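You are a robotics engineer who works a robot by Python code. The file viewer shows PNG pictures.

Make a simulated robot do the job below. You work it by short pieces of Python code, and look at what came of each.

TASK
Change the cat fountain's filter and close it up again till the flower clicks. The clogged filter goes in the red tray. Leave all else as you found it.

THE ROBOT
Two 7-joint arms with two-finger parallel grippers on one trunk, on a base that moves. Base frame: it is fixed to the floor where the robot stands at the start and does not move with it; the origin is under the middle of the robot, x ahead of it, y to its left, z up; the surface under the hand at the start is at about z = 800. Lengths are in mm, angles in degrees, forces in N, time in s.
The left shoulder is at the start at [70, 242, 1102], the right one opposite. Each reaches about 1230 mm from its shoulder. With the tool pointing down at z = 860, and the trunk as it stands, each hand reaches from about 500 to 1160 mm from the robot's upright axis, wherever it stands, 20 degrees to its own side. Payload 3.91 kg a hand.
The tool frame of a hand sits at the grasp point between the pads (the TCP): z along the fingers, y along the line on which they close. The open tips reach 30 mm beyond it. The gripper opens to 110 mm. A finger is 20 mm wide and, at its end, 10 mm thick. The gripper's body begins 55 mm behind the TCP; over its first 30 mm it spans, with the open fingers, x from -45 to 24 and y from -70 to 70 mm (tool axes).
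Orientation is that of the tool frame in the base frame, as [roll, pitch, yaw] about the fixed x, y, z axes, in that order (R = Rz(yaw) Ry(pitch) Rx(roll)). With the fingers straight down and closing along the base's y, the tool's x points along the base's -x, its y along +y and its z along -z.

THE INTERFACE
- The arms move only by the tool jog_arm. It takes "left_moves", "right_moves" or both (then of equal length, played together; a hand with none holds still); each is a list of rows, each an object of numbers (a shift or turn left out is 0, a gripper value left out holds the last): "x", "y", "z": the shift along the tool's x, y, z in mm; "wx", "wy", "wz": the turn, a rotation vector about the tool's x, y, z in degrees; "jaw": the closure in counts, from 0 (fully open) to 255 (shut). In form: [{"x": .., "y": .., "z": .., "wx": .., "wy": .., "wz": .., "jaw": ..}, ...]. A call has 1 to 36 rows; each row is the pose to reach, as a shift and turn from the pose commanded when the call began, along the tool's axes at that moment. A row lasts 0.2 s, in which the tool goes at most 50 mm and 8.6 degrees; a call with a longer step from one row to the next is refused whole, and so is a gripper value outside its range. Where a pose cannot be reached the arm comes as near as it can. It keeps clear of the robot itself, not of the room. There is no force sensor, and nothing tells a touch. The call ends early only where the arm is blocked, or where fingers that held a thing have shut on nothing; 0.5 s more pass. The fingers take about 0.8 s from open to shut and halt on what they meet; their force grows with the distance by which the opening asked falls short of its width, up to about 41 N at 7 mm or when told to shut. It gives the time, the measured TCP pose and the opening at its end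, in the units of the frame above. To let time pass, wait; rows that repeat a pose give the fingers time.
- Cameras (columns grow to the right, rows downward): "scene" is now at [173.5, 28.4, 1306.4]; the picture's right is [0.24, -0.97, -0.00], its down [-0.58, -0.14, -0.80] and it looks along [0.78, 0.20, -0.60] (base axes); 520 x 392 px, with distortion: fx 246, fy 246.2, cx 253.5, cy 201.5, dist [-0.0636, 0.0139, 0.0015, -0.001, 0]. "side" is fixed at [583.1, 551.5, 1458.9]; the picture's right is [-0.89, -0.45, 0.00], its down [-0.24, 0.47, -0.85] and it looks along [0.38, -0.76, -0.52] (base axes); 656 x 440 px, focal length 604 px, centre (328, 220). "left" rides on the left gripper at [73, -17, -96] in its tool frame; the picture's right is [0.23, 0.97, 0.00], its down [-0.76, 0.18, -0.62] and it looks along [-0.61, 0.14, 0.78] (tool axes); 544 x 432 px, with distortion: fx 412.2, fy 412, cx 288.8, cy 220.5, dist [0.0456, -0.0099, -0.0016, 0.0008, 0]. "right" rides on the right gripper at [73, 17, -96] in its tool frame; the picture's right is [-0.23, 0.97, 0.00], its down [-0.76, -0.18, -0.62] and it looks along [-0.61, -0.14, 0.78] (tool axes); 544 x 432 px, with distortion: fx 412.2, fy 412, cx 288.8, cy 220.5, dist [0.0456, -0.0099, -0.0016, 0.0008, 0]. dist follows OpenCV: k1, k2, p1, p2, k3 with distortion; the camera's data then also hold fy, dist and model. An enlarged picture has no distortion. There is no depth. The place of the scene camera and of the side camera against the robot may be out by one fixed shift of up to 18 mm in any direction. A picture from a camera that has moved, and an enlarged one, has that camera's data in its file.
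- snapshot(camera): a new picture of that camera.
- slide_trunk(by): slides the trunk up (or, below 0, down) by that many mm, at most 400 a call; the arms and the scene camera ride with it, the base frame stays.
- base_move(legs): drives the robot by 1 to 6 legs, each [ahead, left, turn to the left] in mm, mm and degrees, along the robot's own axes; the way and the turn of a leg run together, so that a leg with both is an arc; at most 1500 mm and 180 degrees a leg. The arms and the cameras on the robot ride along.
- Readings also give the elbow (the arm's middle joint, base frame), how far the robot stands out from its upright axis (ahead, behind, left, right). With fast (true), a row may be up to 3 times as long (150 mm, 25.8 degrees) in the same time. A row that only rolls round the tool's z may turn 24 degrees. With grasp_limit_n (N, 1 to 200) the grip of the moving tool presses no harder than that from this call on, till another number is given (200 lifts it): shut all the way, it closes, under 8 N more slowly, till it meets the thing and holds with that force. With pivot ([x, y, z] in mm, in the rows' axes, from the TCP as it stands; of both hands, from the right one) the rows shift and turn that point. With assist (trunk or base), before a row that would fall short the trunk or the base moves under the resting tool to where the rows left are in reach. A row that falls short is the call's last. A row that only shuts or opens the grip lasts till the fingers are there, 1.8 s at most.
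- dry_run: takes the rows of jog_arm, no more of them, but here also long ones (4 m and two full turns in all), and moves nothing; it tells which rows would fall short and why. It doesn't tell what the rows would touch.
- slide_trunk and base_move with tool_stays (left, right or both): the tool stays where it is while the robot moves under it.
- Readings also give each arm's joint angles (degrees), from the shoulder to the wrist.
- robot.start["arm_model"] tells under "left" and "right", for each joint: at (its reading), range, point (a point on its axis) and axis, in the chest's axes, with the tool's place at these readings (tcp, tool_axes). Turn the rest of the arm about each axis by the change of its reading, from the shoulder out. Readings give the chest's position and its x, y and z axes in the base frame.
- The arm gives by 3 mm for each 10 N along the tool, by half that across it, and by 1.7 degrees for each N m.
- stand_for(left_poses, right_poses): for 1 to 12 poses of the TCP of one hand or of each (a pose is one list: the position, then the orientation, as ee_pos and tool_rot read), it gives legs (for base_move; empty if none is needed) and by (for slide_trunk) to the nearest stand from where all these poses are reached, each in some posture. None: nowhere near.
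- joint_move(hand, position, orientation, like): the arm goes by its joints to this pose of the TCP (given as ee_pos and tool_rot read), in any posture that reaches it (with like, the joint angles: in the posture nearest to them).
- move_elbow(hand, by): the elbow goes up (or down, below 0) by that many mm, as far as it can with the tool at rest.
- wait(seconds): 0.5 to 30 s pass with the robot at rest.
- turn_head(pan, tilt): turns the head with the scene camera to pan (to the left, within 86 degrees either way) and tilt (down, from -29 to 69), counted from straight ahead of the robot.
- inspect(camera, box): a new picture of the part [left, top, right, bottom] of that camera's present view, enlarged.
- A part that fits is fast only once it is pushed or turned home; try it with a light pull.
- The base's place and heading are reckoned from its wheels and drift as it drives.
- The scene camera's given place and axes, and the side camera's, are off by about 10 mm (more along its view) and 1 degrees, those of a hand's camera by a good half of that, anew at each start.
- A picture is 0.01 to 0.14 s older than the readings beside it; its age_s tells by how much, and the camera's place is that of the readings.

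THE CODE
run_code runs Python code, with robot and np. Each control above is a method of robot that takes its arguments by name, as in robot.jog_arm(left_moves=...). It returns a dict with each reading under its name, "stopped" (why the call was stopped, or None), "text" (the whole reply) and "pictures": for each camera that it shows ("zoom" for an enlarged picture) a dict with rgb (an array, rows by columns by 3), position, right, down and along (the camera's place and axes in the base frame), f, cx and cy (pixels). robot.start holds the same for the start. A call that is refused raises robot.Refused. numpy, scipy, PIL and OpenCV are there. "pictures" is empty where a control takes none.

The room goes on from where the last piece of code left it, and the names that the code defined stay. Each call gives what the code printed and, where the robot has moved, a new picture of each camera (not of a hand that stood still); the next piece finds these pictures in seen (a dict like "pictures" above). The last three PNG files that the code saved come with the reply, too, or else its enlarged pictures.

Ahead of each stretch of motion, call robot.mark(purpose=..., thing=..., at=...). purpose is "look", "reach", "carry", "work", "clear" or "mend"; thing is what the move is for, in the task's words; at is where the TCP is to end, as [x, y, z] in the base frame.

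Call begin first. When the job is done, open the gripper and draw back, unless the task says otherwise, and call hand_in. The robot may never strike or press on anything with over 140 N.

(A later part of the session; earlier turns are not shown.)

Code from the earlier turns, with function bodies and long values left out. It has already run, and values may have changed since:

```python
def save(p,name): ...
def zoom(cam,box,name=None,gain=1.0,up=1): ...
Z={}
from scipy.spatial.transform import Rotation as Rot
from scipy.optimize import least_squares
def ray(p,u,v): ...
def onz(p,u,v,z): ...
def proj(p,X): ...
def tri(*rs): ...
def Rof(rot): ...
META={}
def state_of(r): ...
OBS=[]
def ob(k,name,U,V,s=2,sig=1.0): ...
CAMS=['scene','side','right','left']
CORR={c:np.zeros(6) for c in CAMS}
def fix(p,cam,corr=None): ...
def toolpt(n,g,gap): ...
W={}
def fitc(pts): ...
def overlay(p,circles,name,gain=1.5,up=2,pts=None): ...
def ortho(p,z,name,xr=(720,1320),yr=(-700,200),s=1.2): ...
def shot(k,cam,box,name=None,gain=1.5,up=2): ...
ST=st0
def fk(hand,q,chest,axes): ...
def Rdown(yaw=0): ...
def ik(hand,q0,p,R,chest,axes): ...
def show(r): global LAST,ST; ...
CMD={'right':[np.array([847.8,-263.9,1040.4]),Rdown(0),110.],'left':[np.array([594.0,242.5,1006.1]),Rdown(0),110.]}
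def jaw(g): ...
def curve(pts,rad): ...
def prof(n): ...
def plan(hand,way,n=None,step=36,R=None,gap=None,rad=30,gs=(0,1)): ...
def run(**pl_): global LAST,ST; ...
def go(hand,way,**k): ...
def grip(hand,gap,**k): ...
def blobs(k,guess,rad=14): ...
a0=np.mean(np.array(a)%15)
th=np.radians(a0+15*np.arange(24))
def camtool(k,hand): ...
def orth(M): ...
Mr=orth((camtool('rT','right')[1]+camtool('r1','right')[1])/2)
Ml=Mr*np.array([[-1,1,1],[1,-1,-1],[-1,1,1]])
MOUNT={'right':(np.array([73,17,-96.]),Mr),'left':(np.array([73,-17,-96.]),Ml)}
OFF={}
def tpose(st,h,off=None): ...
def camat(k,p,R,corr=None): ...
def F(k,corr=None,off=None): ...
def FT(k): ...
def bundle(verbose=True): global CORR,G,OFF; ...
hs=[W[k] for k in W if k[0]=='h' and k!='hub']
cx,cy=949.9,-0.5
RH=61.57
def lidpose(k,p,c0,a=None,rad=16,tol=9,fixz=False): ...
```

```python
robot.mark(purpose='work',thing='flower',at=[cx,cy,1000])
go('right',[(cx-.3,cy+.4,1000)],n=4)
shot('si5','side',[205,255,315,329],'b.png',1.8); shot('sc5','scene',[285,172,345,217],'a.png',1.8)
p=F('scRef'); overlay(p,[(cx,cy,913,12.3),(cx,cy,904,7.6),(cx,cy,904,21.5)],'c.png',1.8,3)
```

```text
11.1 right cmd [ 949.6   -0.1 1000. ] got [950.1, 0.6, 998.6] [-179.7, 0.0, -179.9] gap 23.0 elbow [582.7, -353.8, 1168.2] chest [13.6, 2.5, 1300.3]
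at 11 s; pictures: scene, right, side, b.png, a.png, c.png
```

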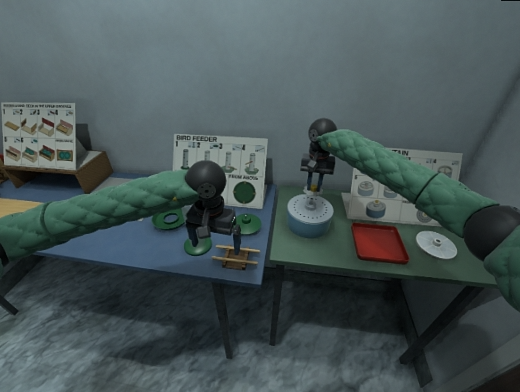

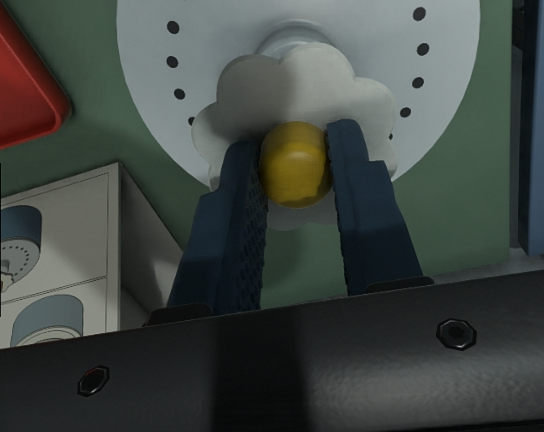

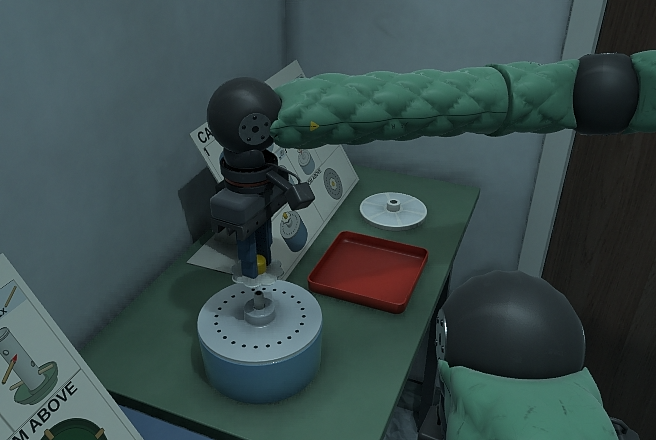

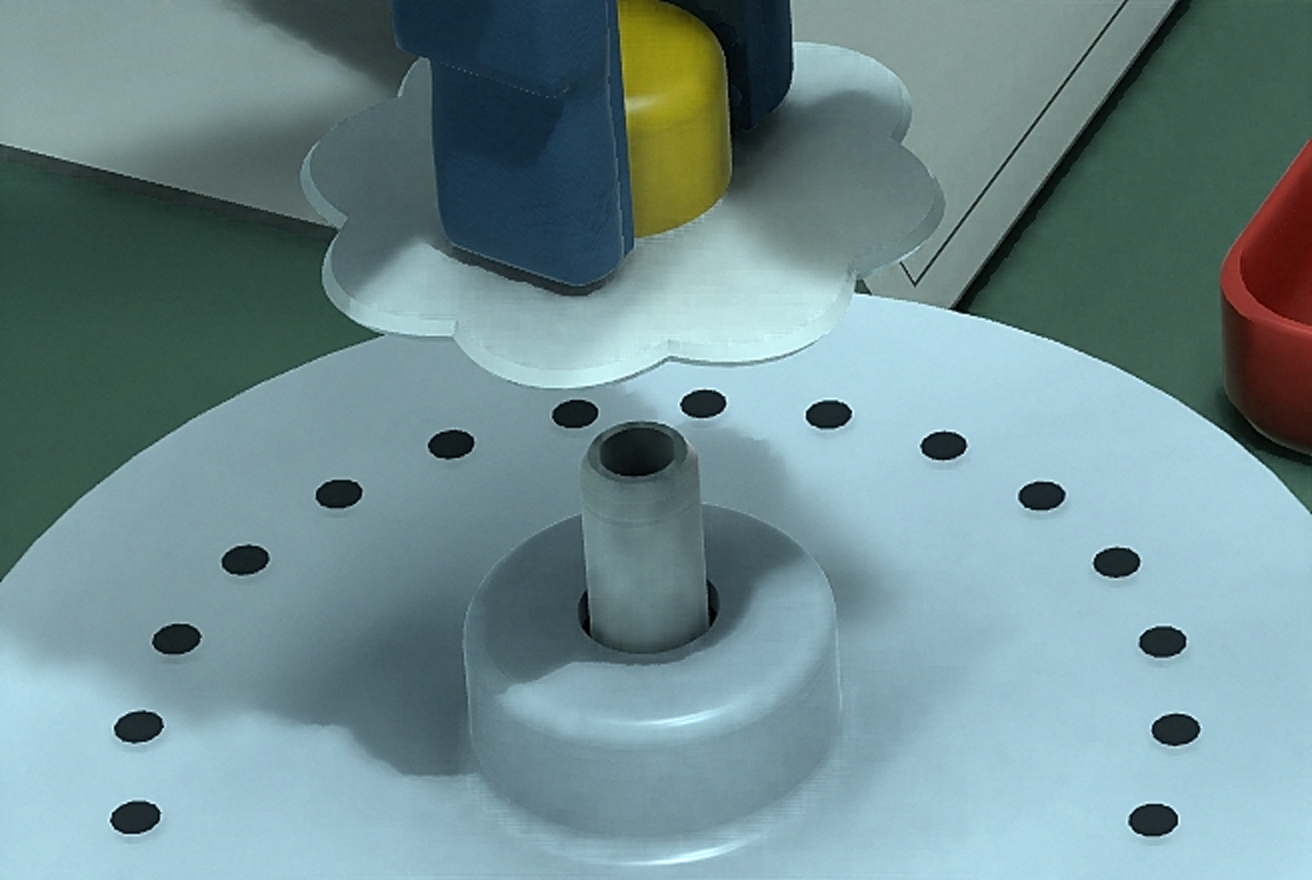

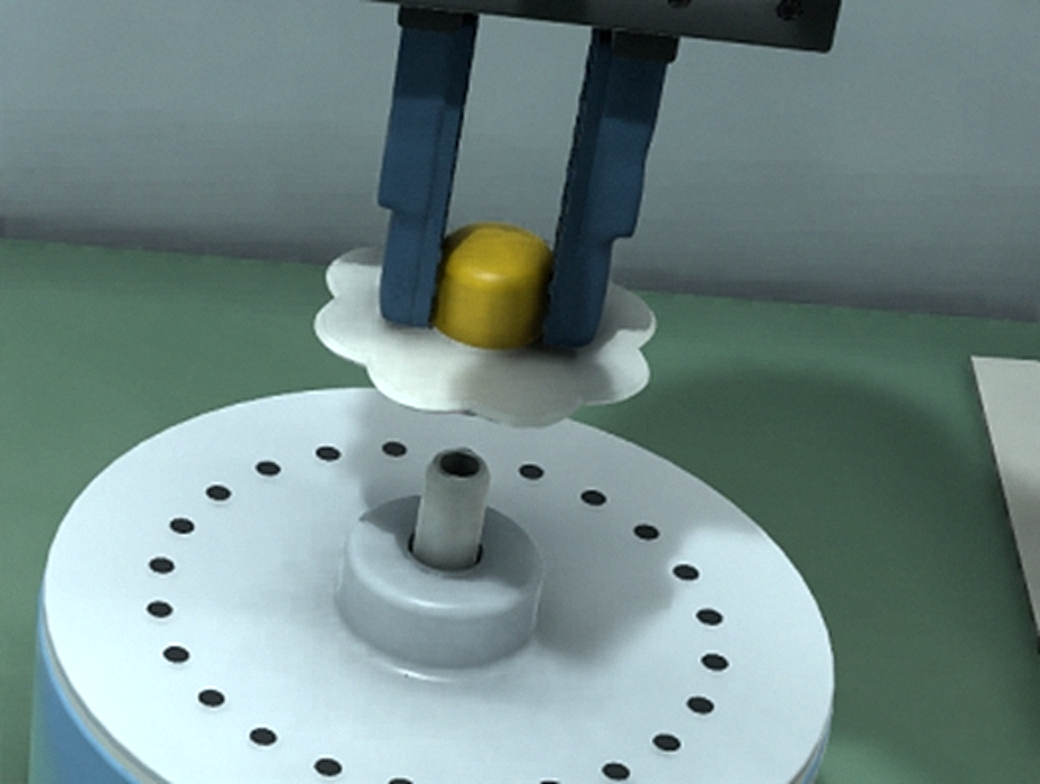

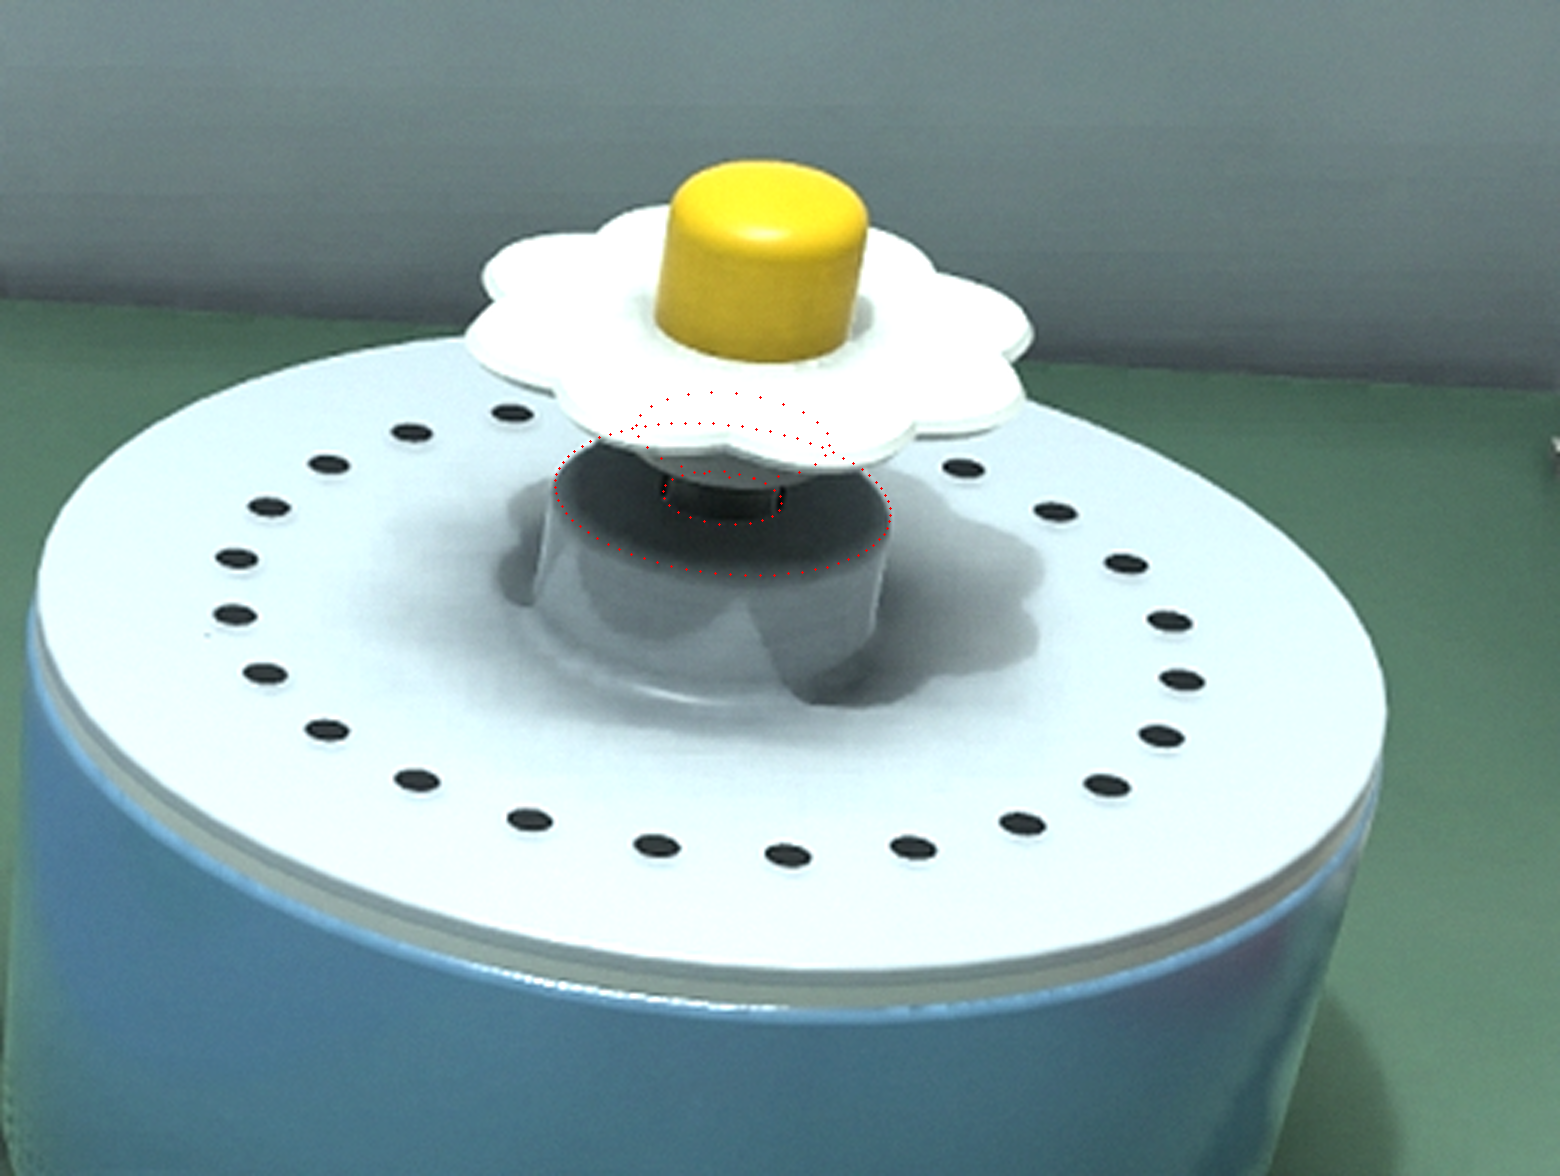

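```python
print('tube top',tri(ray(F('si5'),639.5/2,451/2),ray(F('sc5'),459/2,464/2)))
shot('r5f','right',[60,0,540,330]); print('rel',lidpose('r5f',FT('r5f'),[0,0,-113]))
FL=np.array([825,-105,849.4])
robot.mark(purpose='carry',thing='flower',at=FL.tolist())
go('right',[(FL[0]+15,FL[1]+12,1000),(FL[0],FL[1],900),FL],rad=45,n=12)
shot('si6','side',[310,300,420,374],'b.png',1.8); shot('sc6','scene',[315,215,375,260],'a.png',1.8)
```

```text
tube top (array([949.65,  -0.25, 928.95]), [0.3, 0.3])
rel (array([   0.86,    0.19, -113.79,   12.17]), 7, 0.08)
13.9 right cmd [ 825.  -105.   849.4] got [825.1, -105.8, 850.9] [-179.7, 0.0, -180.0] gap 23.0 elbow [496.1, -493.4, 1079.8] chest [11.8, 1.3, 1300.5]
at 14 s; pictures: scene, right, side, b.png, a.png
```

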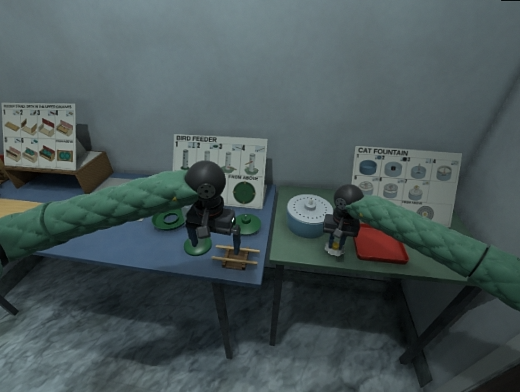

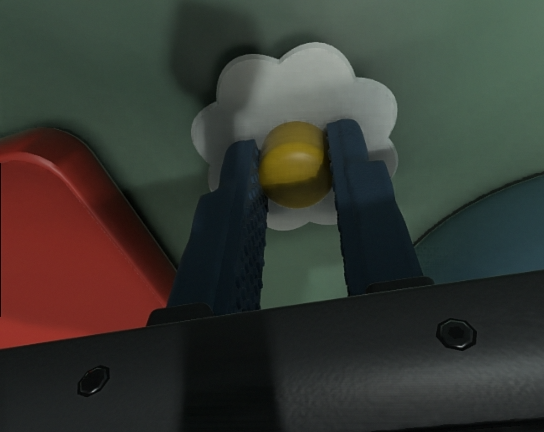

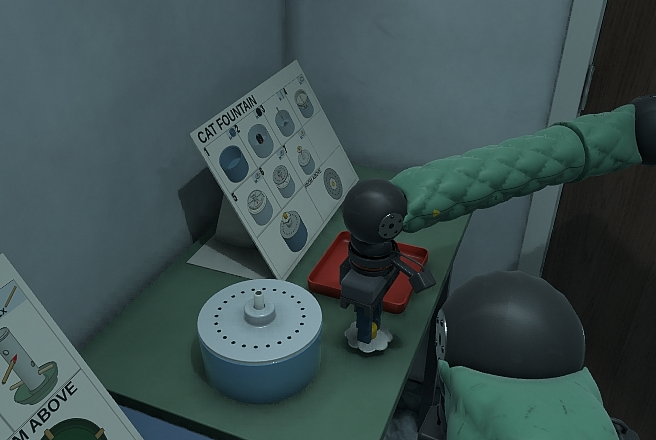

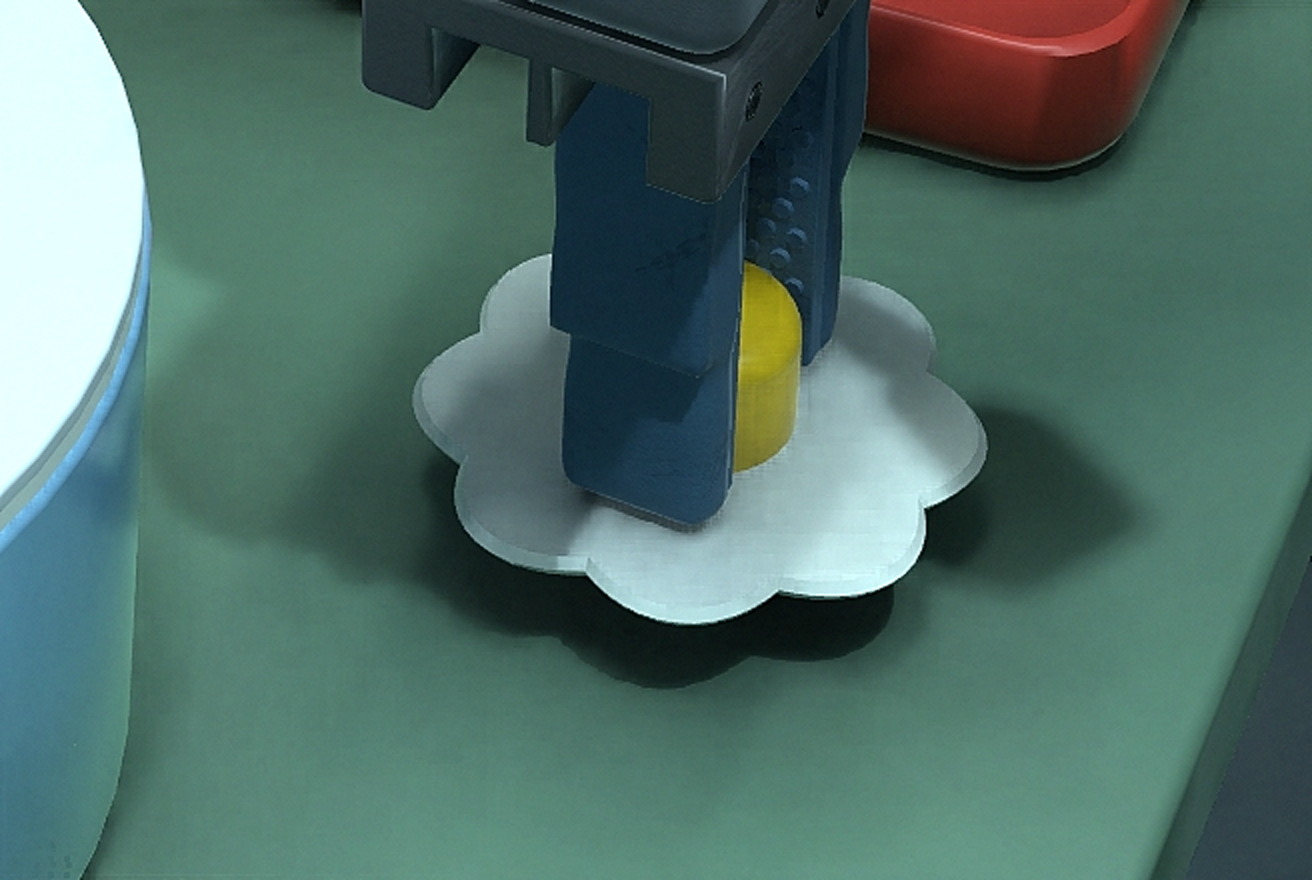

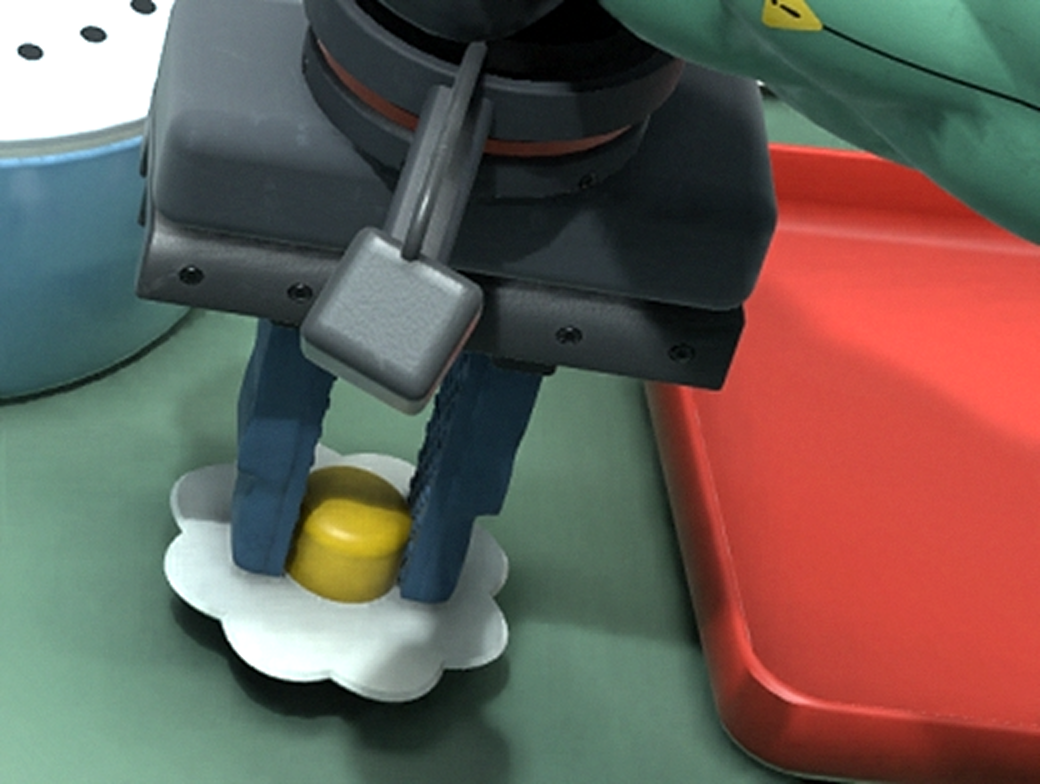

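```python
shot('r6f','right',[60,0,540,330])
robot.mark(purpose='clear',thing='flower',at=[FL[0],FL[1],FL[2]])
grip('right',48)
shot('r7f','right',[60,0,540,330]); shot('si7','side',[310,300,420,374],'c.png',1.8)
robot.mark(purpose='reach',thing='fountain lid',at=[cx,cy,921])
run(right=plan('right',[(FL[0],FL[1],915),(850,-240,985)],n=15,rad=35),left=plan('left',[(915,20,1005),(cx,cy,962)],n=15,gap=70,rad=40))
shot('l2f','left',[20,0,530,330],'a.png',1.3)
try: print('rel',lidpose('l2f',FT('l2f'),[0,0,-75.5],rad=20,tol=14))
except Exception as e: print(e)
```

```text
14.5 right cmd [ 825.  -105.   849.4] got [824.2, -105.7, 849.4] [-179.6, 0.0, -180.0] gap 47.8 elbow [497.9, -493.7, 1080.9] chest [11.7, 1.3, 1300.5]
18.6 left cmd [949.9  -0.5 962. ] got [945.6, -3.0, 963.3] [180.0, 0.2, 180.0] gap 70.7 elbow [573.6, 348.8, 1138.8] chest [15.0, -2.5, 1301.0]
18.6 right cmd [ 850. -240.  985.] got [849.8, -239.9, 984.5] [-179.7, 0.0, -180.0] gap 47.8 elbow [471.5, -575.7, 1154.6] chest [15.0, -2.5, 1301.0]
rel (array([  2.77,   2.69, -77.55,  11.93]), 12, 0.32)
at 19 s; pictures: scene, right, left, side, c.png, a.png
```

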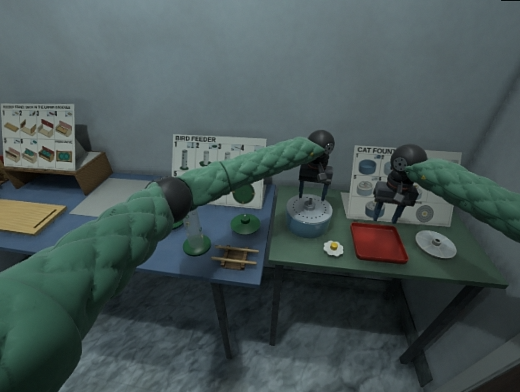

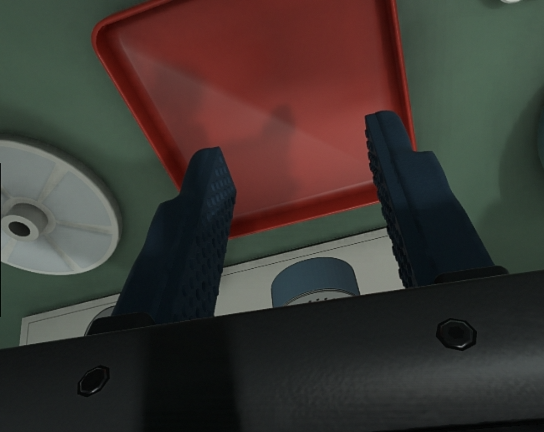

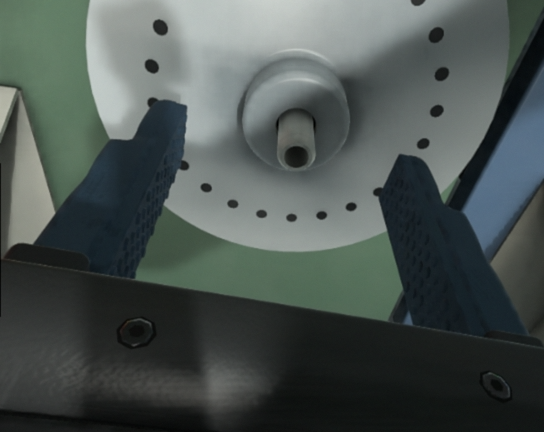

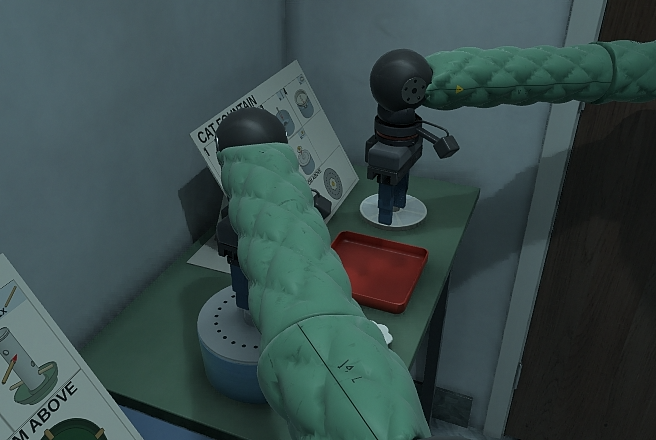

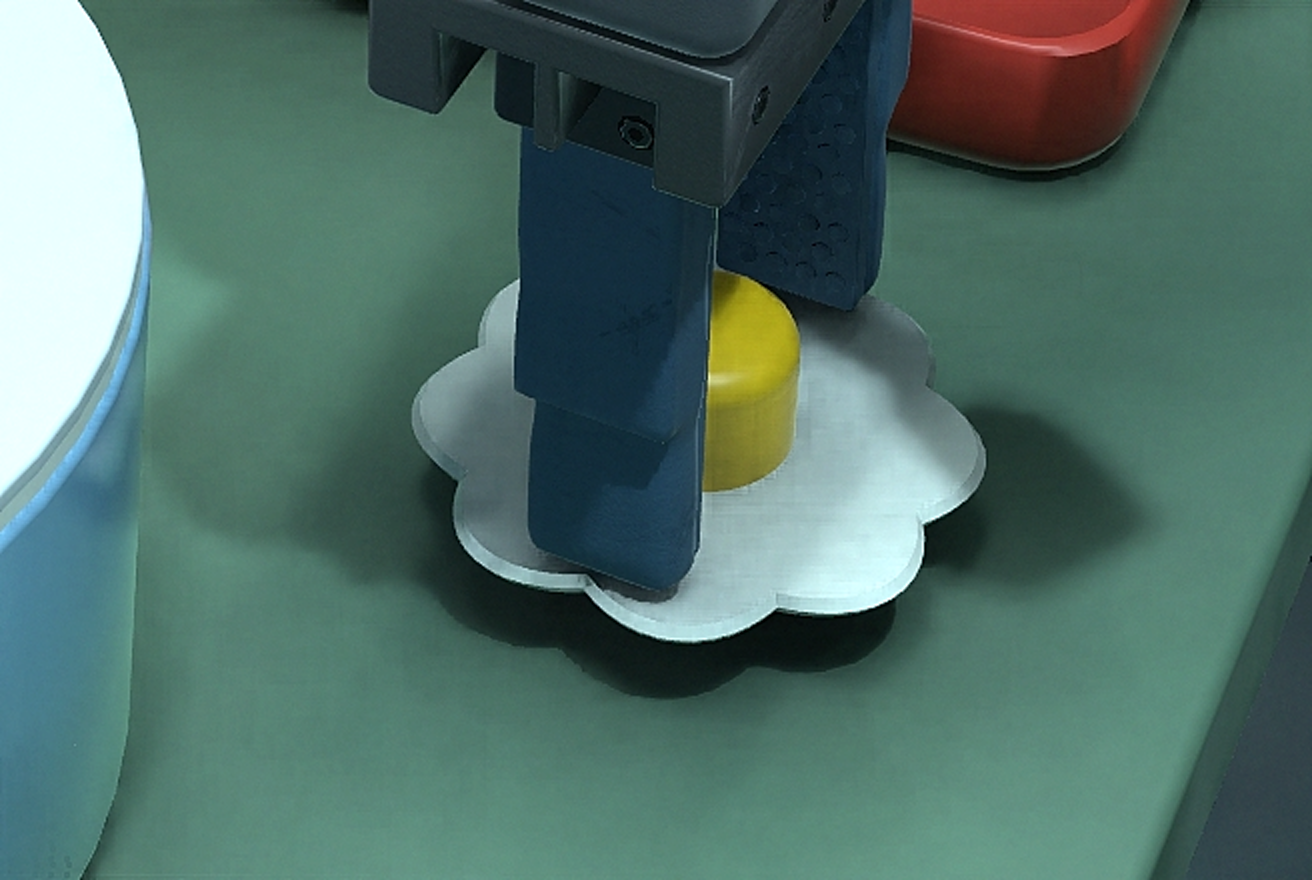

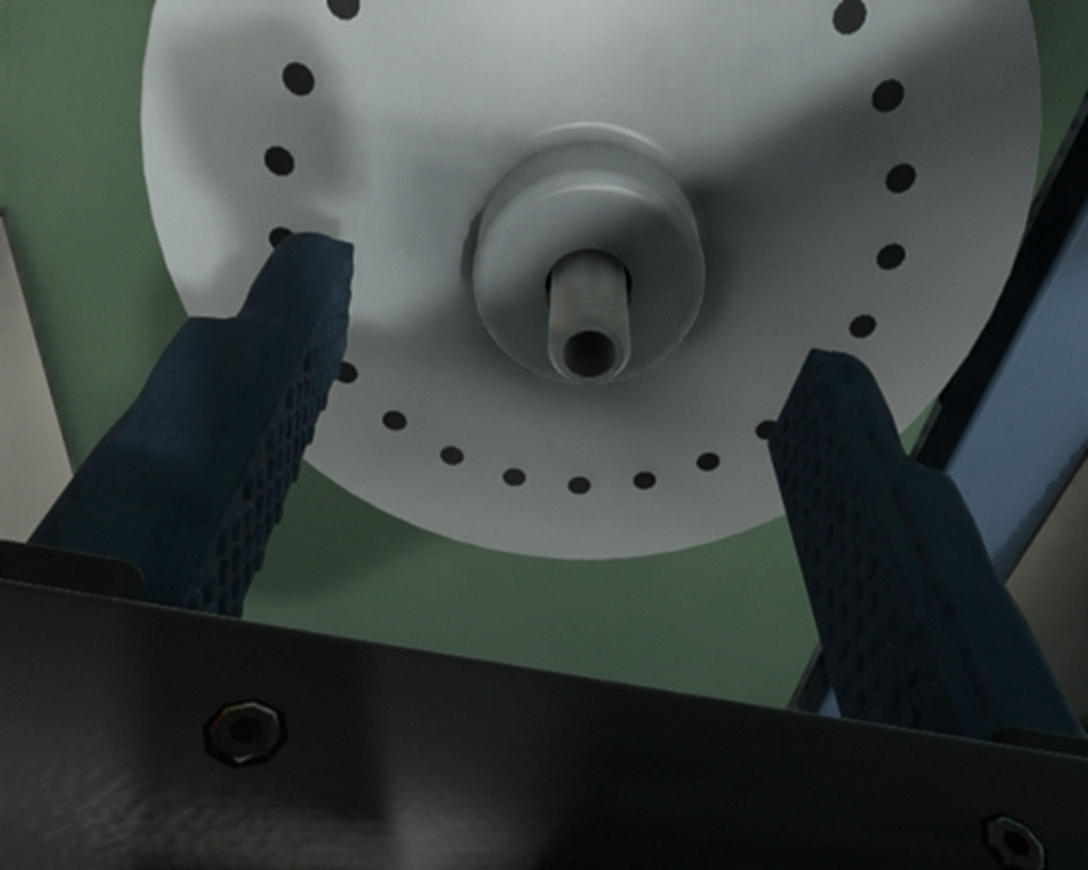

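```python
HP=np.c_[cx+RH*np.cos(th),cy+RH*np.sin(th),886.4+0*th]
g=proj(FT('l2f'),HP-[cx-2.77,cy-2.69,886.4+77.55]); bl=blobs('l2f',g,16)
for i in (4,6,10,13,16,18,20):
    if bl[i] is not None and np.linalg.norm(bl[i]-g[i])<1.5: OBS.append(('l2f','h%02d'%i,*bl[i],1.0)); print(i)
for a in [('l2f','left:T1',812,348),('l2f','left:T3',354,243),('l2f','left:T2',769,433)]: ob(*a,sig=1.5)
for a in [('l2f','left:S-1',245,733),('l2f','left:S+1',1014,845)]: ob(*a,sig=4)
for a in [('l2f','tube',589,354),('si5','tube',639.5,451),('sc5','tube',459,464)]: ob(*a)
bundle()
print('rel',lidpose('l2f',FT('l2f'),[2.7,2.7,-77.5])); print(tpose(ST,'left')[0])
shot('sc8','scene',[275,165,355,225],'b.png',1.8)
pL,RL=tpose(ST,'left'); overlay(F('sc8'),[(cx,cy,886.4,RH)],'b.png',1.8,2,pts=np.array([pL+RL@toolpt(n,G,70.7) for n in ['T1','T2','T3','T4','S+2','S-2','S-1']]))
```

```text
6
16
{'A': array([1018.63, -171.25,  812.19]), 'B': array([1038.86, -369.57,  812.68]), 'C': array([1061.17, -166.77,  886.51]), 'D': array([1067.38, -466.63,  845.64]), 'E': array([1058.73, -567.57,  813.24]), 'flower': array([949.11,   0.18, 945.28]), 'hub': array([ 935.5 , -481.54,  829.59]), 'tube': array([949.41,  -0.42, 928.25])}
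{'scene': array([ 1.82, 13.01, 18.52, -1.04, -0.05,  0.36]), 'side': array([16.47,  2.65,  7.77, -0.22, -0.04, -0.49]), 'right': array([-1.19,  2.13,  3.25, -0.03, -0.5 , -0.29]), 'left': array([ 0.02,  1.74,  3.37, -0.33, -0.27, -0.57])} [ 22.23  25.07  45.72 -62.72   9.6   30.  ]
rT right [-0.58  1.62 -0.2   0.01 -0.01 -0.02]
scG scene [ 0.24 -0.13  0.52  0.   -0.   -0.  ]
scL left [ 0.39 -1.6   0.26  0.    0.01  0.  ]
r1 right [-0.14  0.19 -0.14 -0.01  0.01 -0.02]
sc2 scene [-0.05  0.12 -0.33 -0.   -0.    0.  ]
l2f left [ 0.37 -0.15  0.18 -0.01 -0.01  0.01]
sc5 scene [-0.18  0.01 -0.26  0.    0.    0.  ]
('l2f', 'left:T2') [-1.09  2.48]
rms 0.4677051360257944
rel (array([  3.39,   2.64, -77.55,  12.02]), 12, 0.19)
[945.97  -3.15 963.48]
at 19 s; pictures: b.png
```

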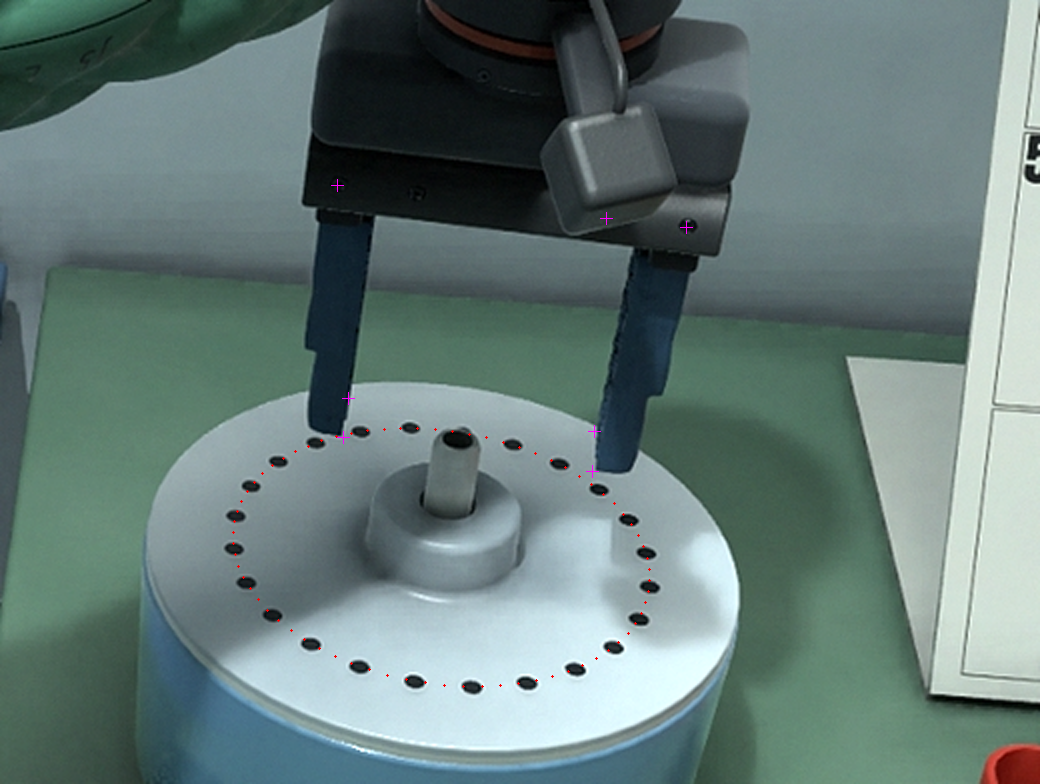

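```python
cx,cy=949.5,-0.45
CMD['left'][0]=np.array([946.1,-3.1,963.6])
robot.mark(purpose='reach',thing='fountain lid',at=[cx,cy,919])
go('left',[(cx,cy,945),(cx,cy,919)],n=5,rad=8)
grip('left',0)
shot('l3f','left',[20,0,530,330],'a.png',1.3)
print('rel',lidpose('l3f',FT('l3f'),[0,0,-33],rad=22,tol=14))
print('tube rel',)
overlay(FT('l3f'),[(0,0,928.3-919,4.5),(0,0,904-919,7.8),(0,0,904-919,21)],'a.png',1.6)
shot('sc9','scene',[275,175,355,235],'b.png',1.8); shot('si9','side',[180,260,340,410])
print('side',lidpose('si9',F('si9'),[cx,cy,886.2],rad=10,fixz=True),lidpose('siRefB',F('siRefB'),[cx,cy,886.2],rad=10,fixz=True))
```

```text
20.0 left cmd [949.5   -0.45 919.  ] got [951.5, 1.5, 918.4] [180.0, 0.2, 180.0] gap 70.7 elbow [570.4, 341.7, 1116.6] chest [15.1, -2.6, 1301.1]
21.0 left cmd [949.5   -0.45 919.  ] got [951.3, 1.4, 918.6] [-179.9, 0.1, 179.9] gap 44.5 elbow [570.4, 341.7, 1116.6] chest [14.7, -2.6, 1301.1]
rel (array([ -0.71,  -0.11, -33.93,  11.86]), 11, 0.2)
tube rel
side (array([949.61,   1.62, 885.79,  11.93]), 7, 0.06) (array([949.7 ,  -0.51, 886.28,  12.19]), 18, 0.19)
at 21 s; pictures: scene, left, side, a.png, b.png
```

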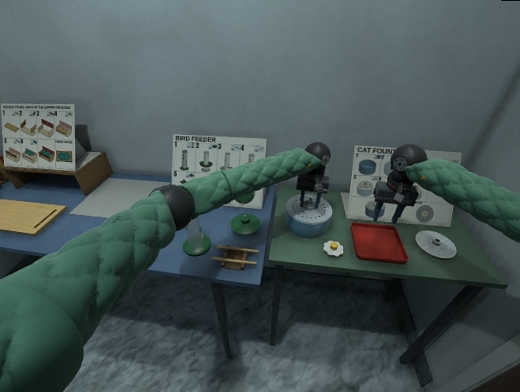

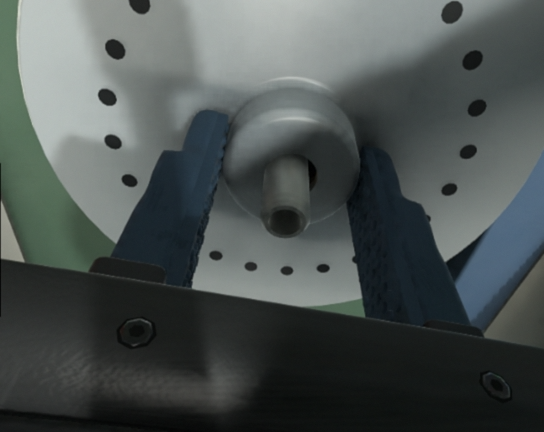

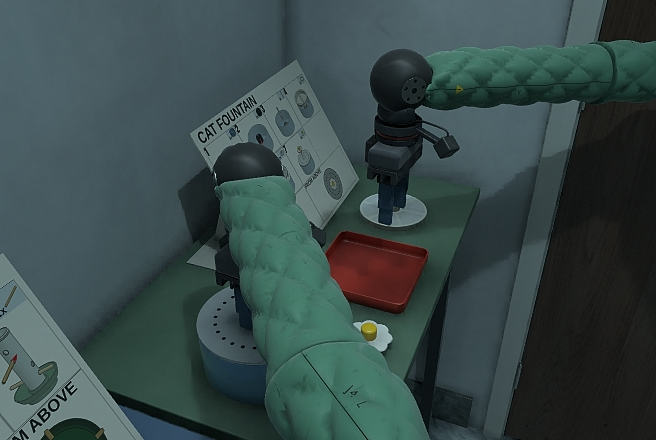

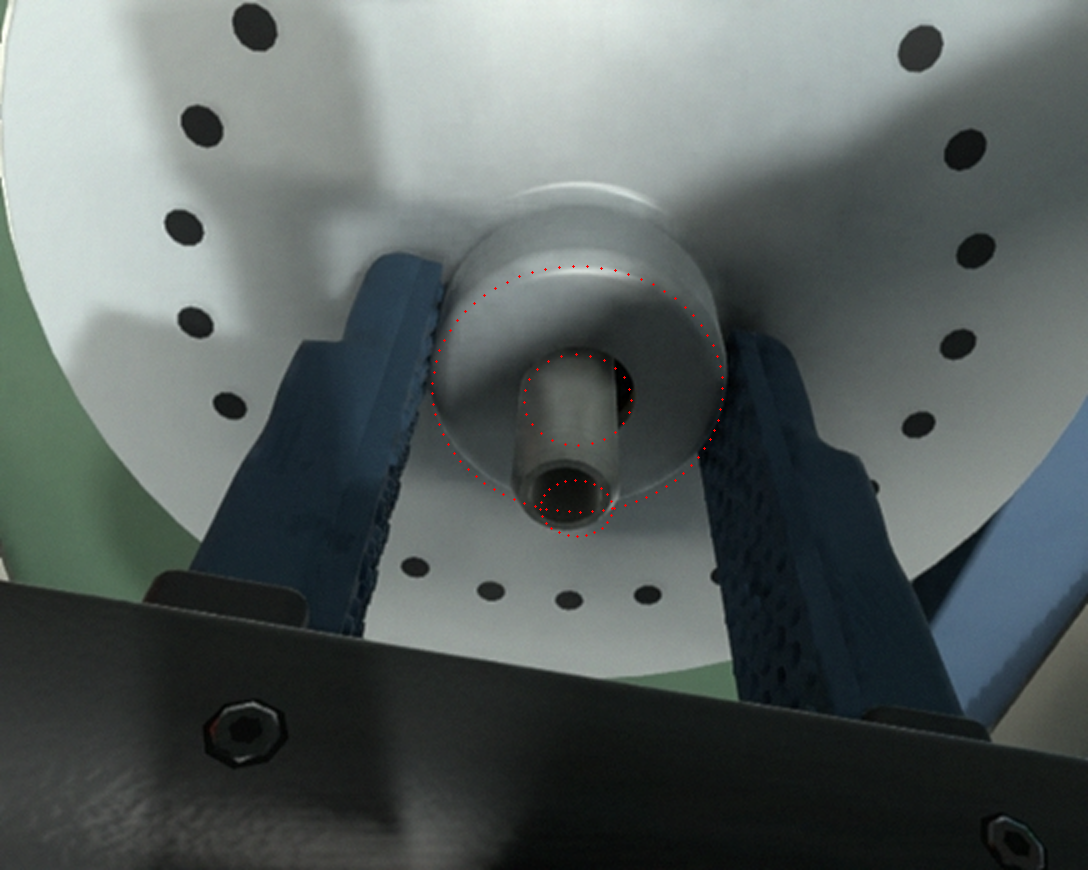

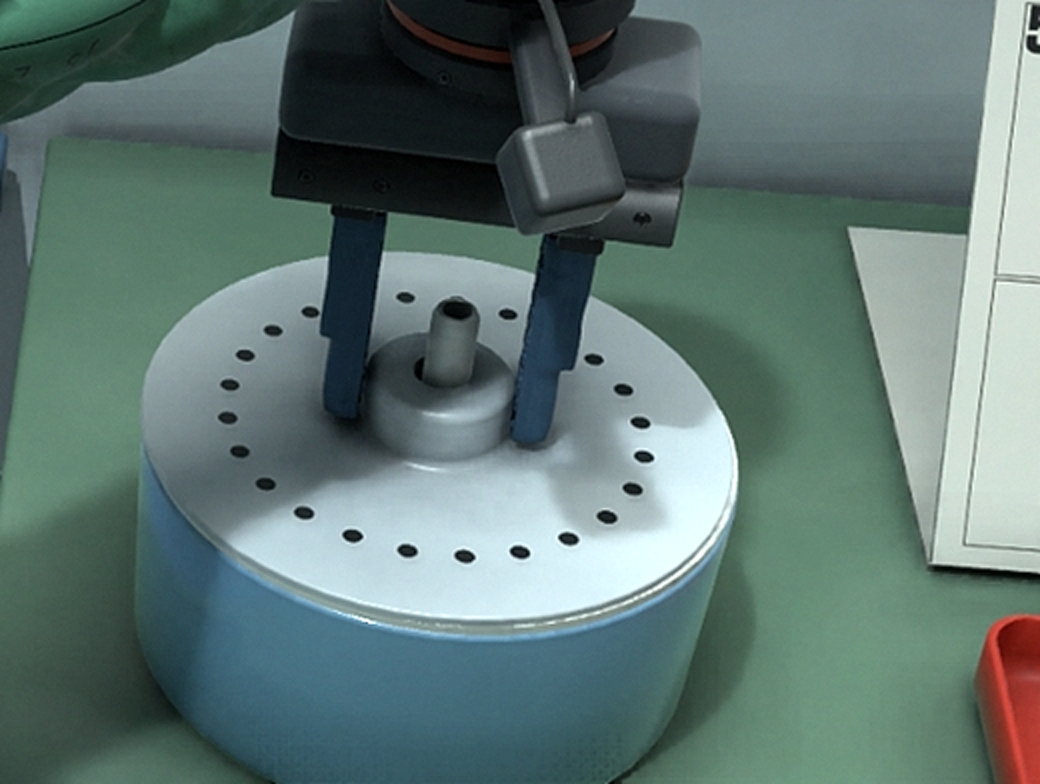

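```python
CMD['left'][0]=np.array([950.6,1.3,919.3])
robot.mark(purpose='carry',thing='fountain lid',at=[950.2,-.3,985])
go('left',[(950.2,-.3,923),(950.2,-.3,985)],n=7,rad=2)
shot('l4f','left',[20,0,530,330],'a.png',1.3)
print('rel',lidpose('l4f',FT('l4f'),[0,0,-33],rad=22,tol=14))
shot('sc10','scene',[270,160,360,240],'b.png',1.8); shot('si10','side',[170,230,340,410],'c.png',1.6)
```

```text
22.8 left cmd [950.2  -0.3 985. ] got [951.9, -0.3, 985.4] [180.0, 0.1, 179.9] gap 44.5 elbow [579.8, 349.6, 1148.5] chest [15.1, -2.5, 1301.1]
rel (array([ -0.71,  -0.11, -33.94,  11.86]), 11, 0.19)
at 23 s; pictures: scene, left, side, a.png, b.png, c.png
```

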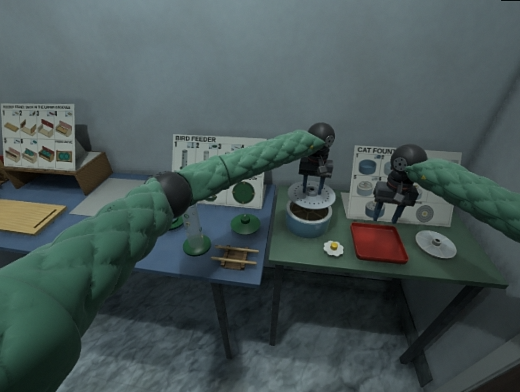

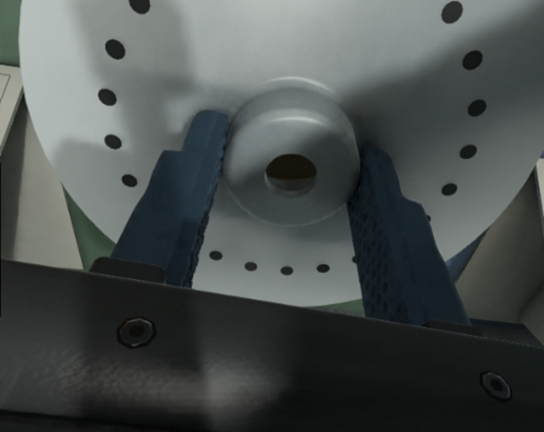

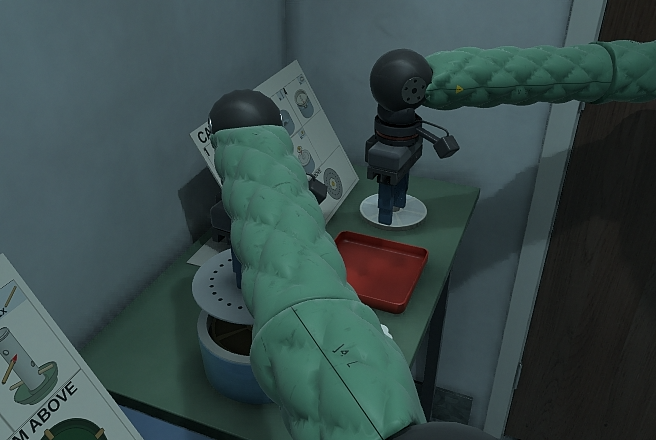

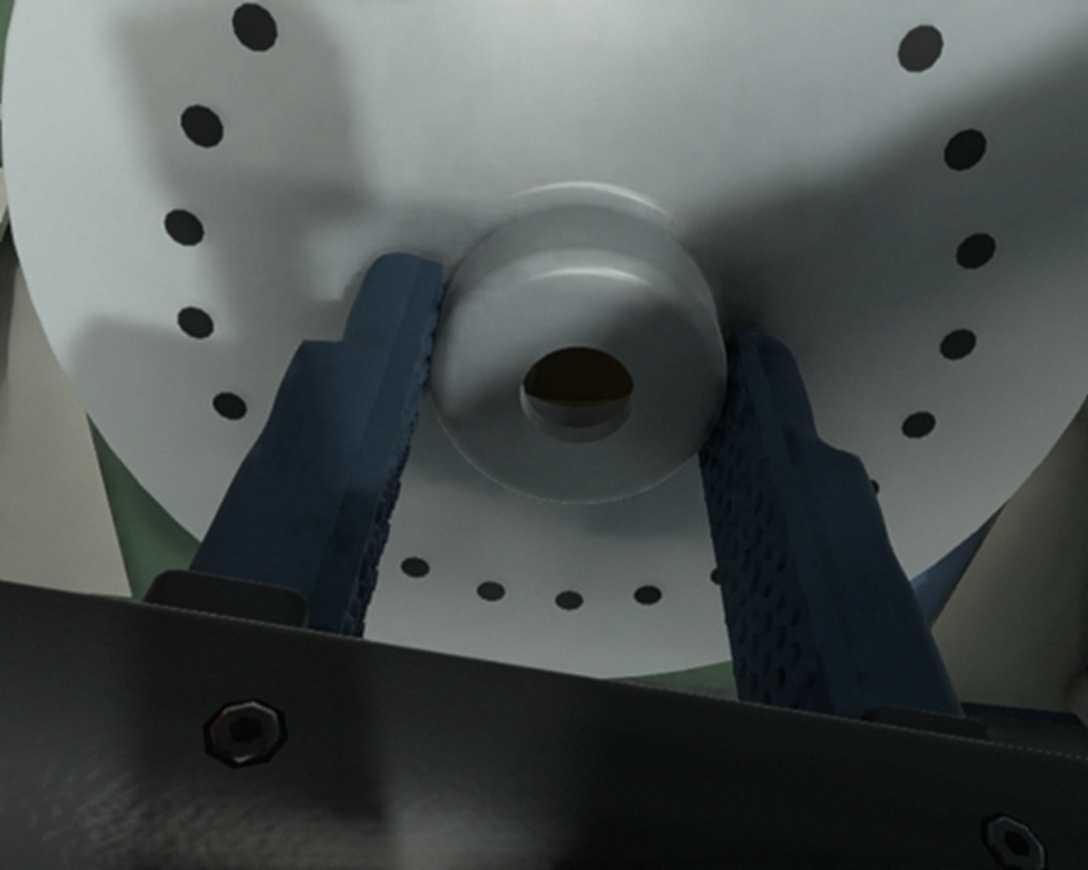

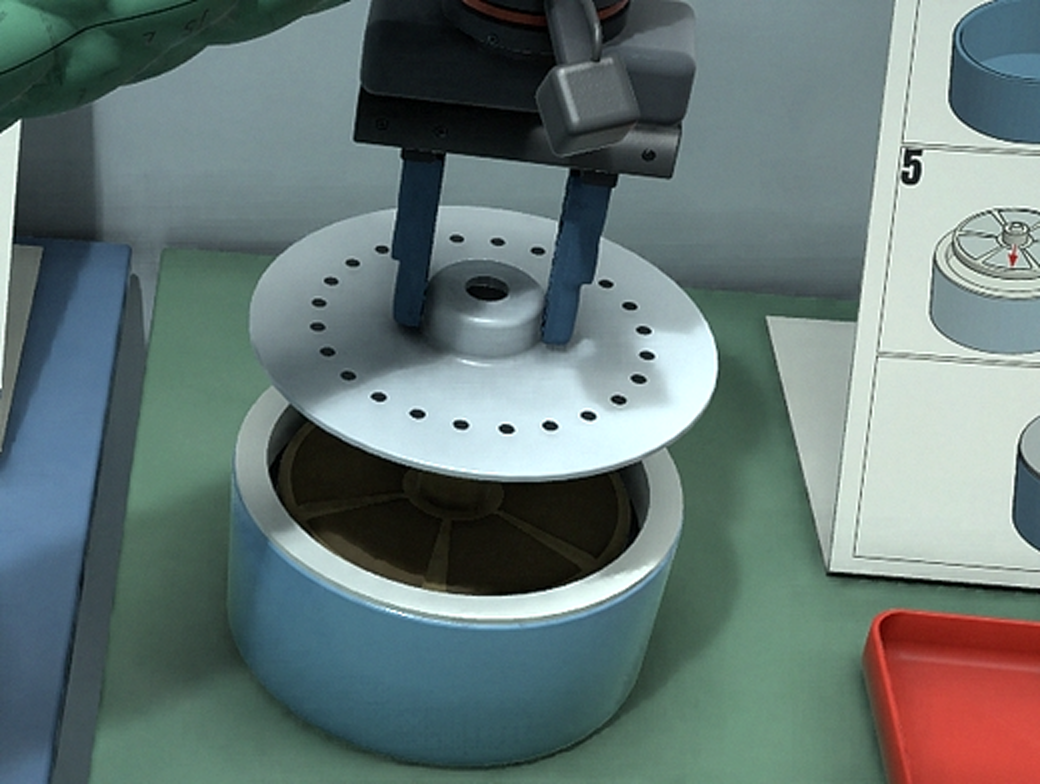

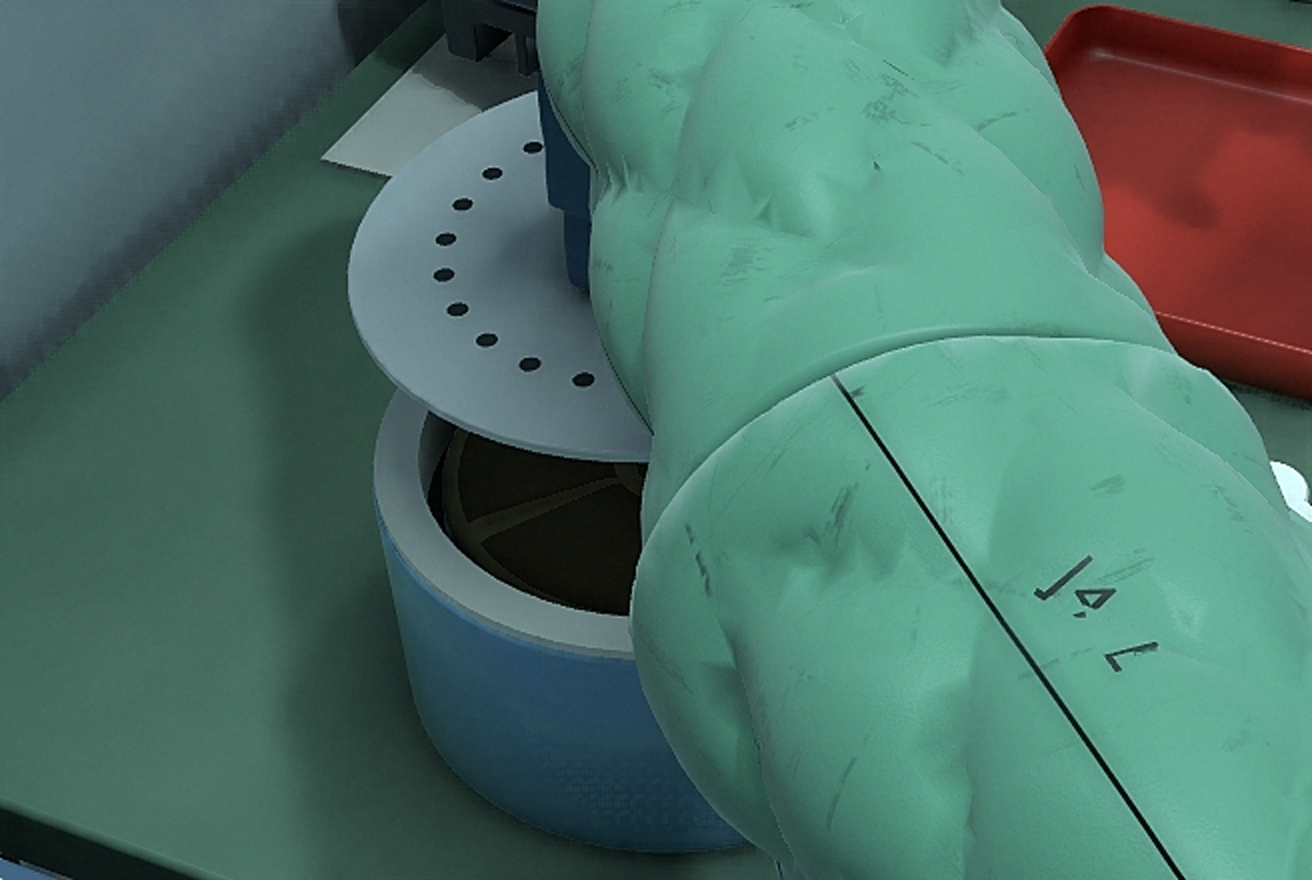

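```python
print('side lid',lidpose('si10',F('si10'),[cx+.7,cy,951.3],a=11.9,rad=8,tol=5))
def pad(pl_,before=0,after=0):
    rows,e=pl_; return [dict(x=0,y=0,z=0)]*before+rows+[rows[-1]]*after,e
robot.mark(purpose='reach',thing='clogged filter',at=[cx,cy,903])
run(left=pad(plan('left',[(930,12,1000),(690,160,1005)],n=12,rad=12),0,3),right=pad(plan('right',[(cx,cy,985),(cx,cy,940)],n=12,gap=52,rad=22),3,0))
shot('r11','right',[40,0,540,330],'a.png',1.8); shot('si11','side',[180,260,340,410],'b.png',2); shot('sc11','scene',[275,180,355,240],'c.png',2)
```

```text
side lid (array([950.18,  -0.94, 951.27,  11.96]), 8, 0.11)
26.8 left cmd [ 690.  160. 1005.] got [689.4, 161.4, 1006.6] [-179.9, 0.1, 180.0] gap 44.5 elbow [442.5, 589.3, 1114.6] chest [14.8, 1.7, 1302.0]
26.8 right cmd [949.5   -0.45 940.  ] got [950.4, -1.5, 939.3] [-179.8, 0.1, -180.0] gap 51.1 elbow [576.5, -344.9, 1140.2] chest [14.8, 1.7, 1302.0]
at 27 s; pictures: scene, right, left, side, a.png, b.png, c.png
```

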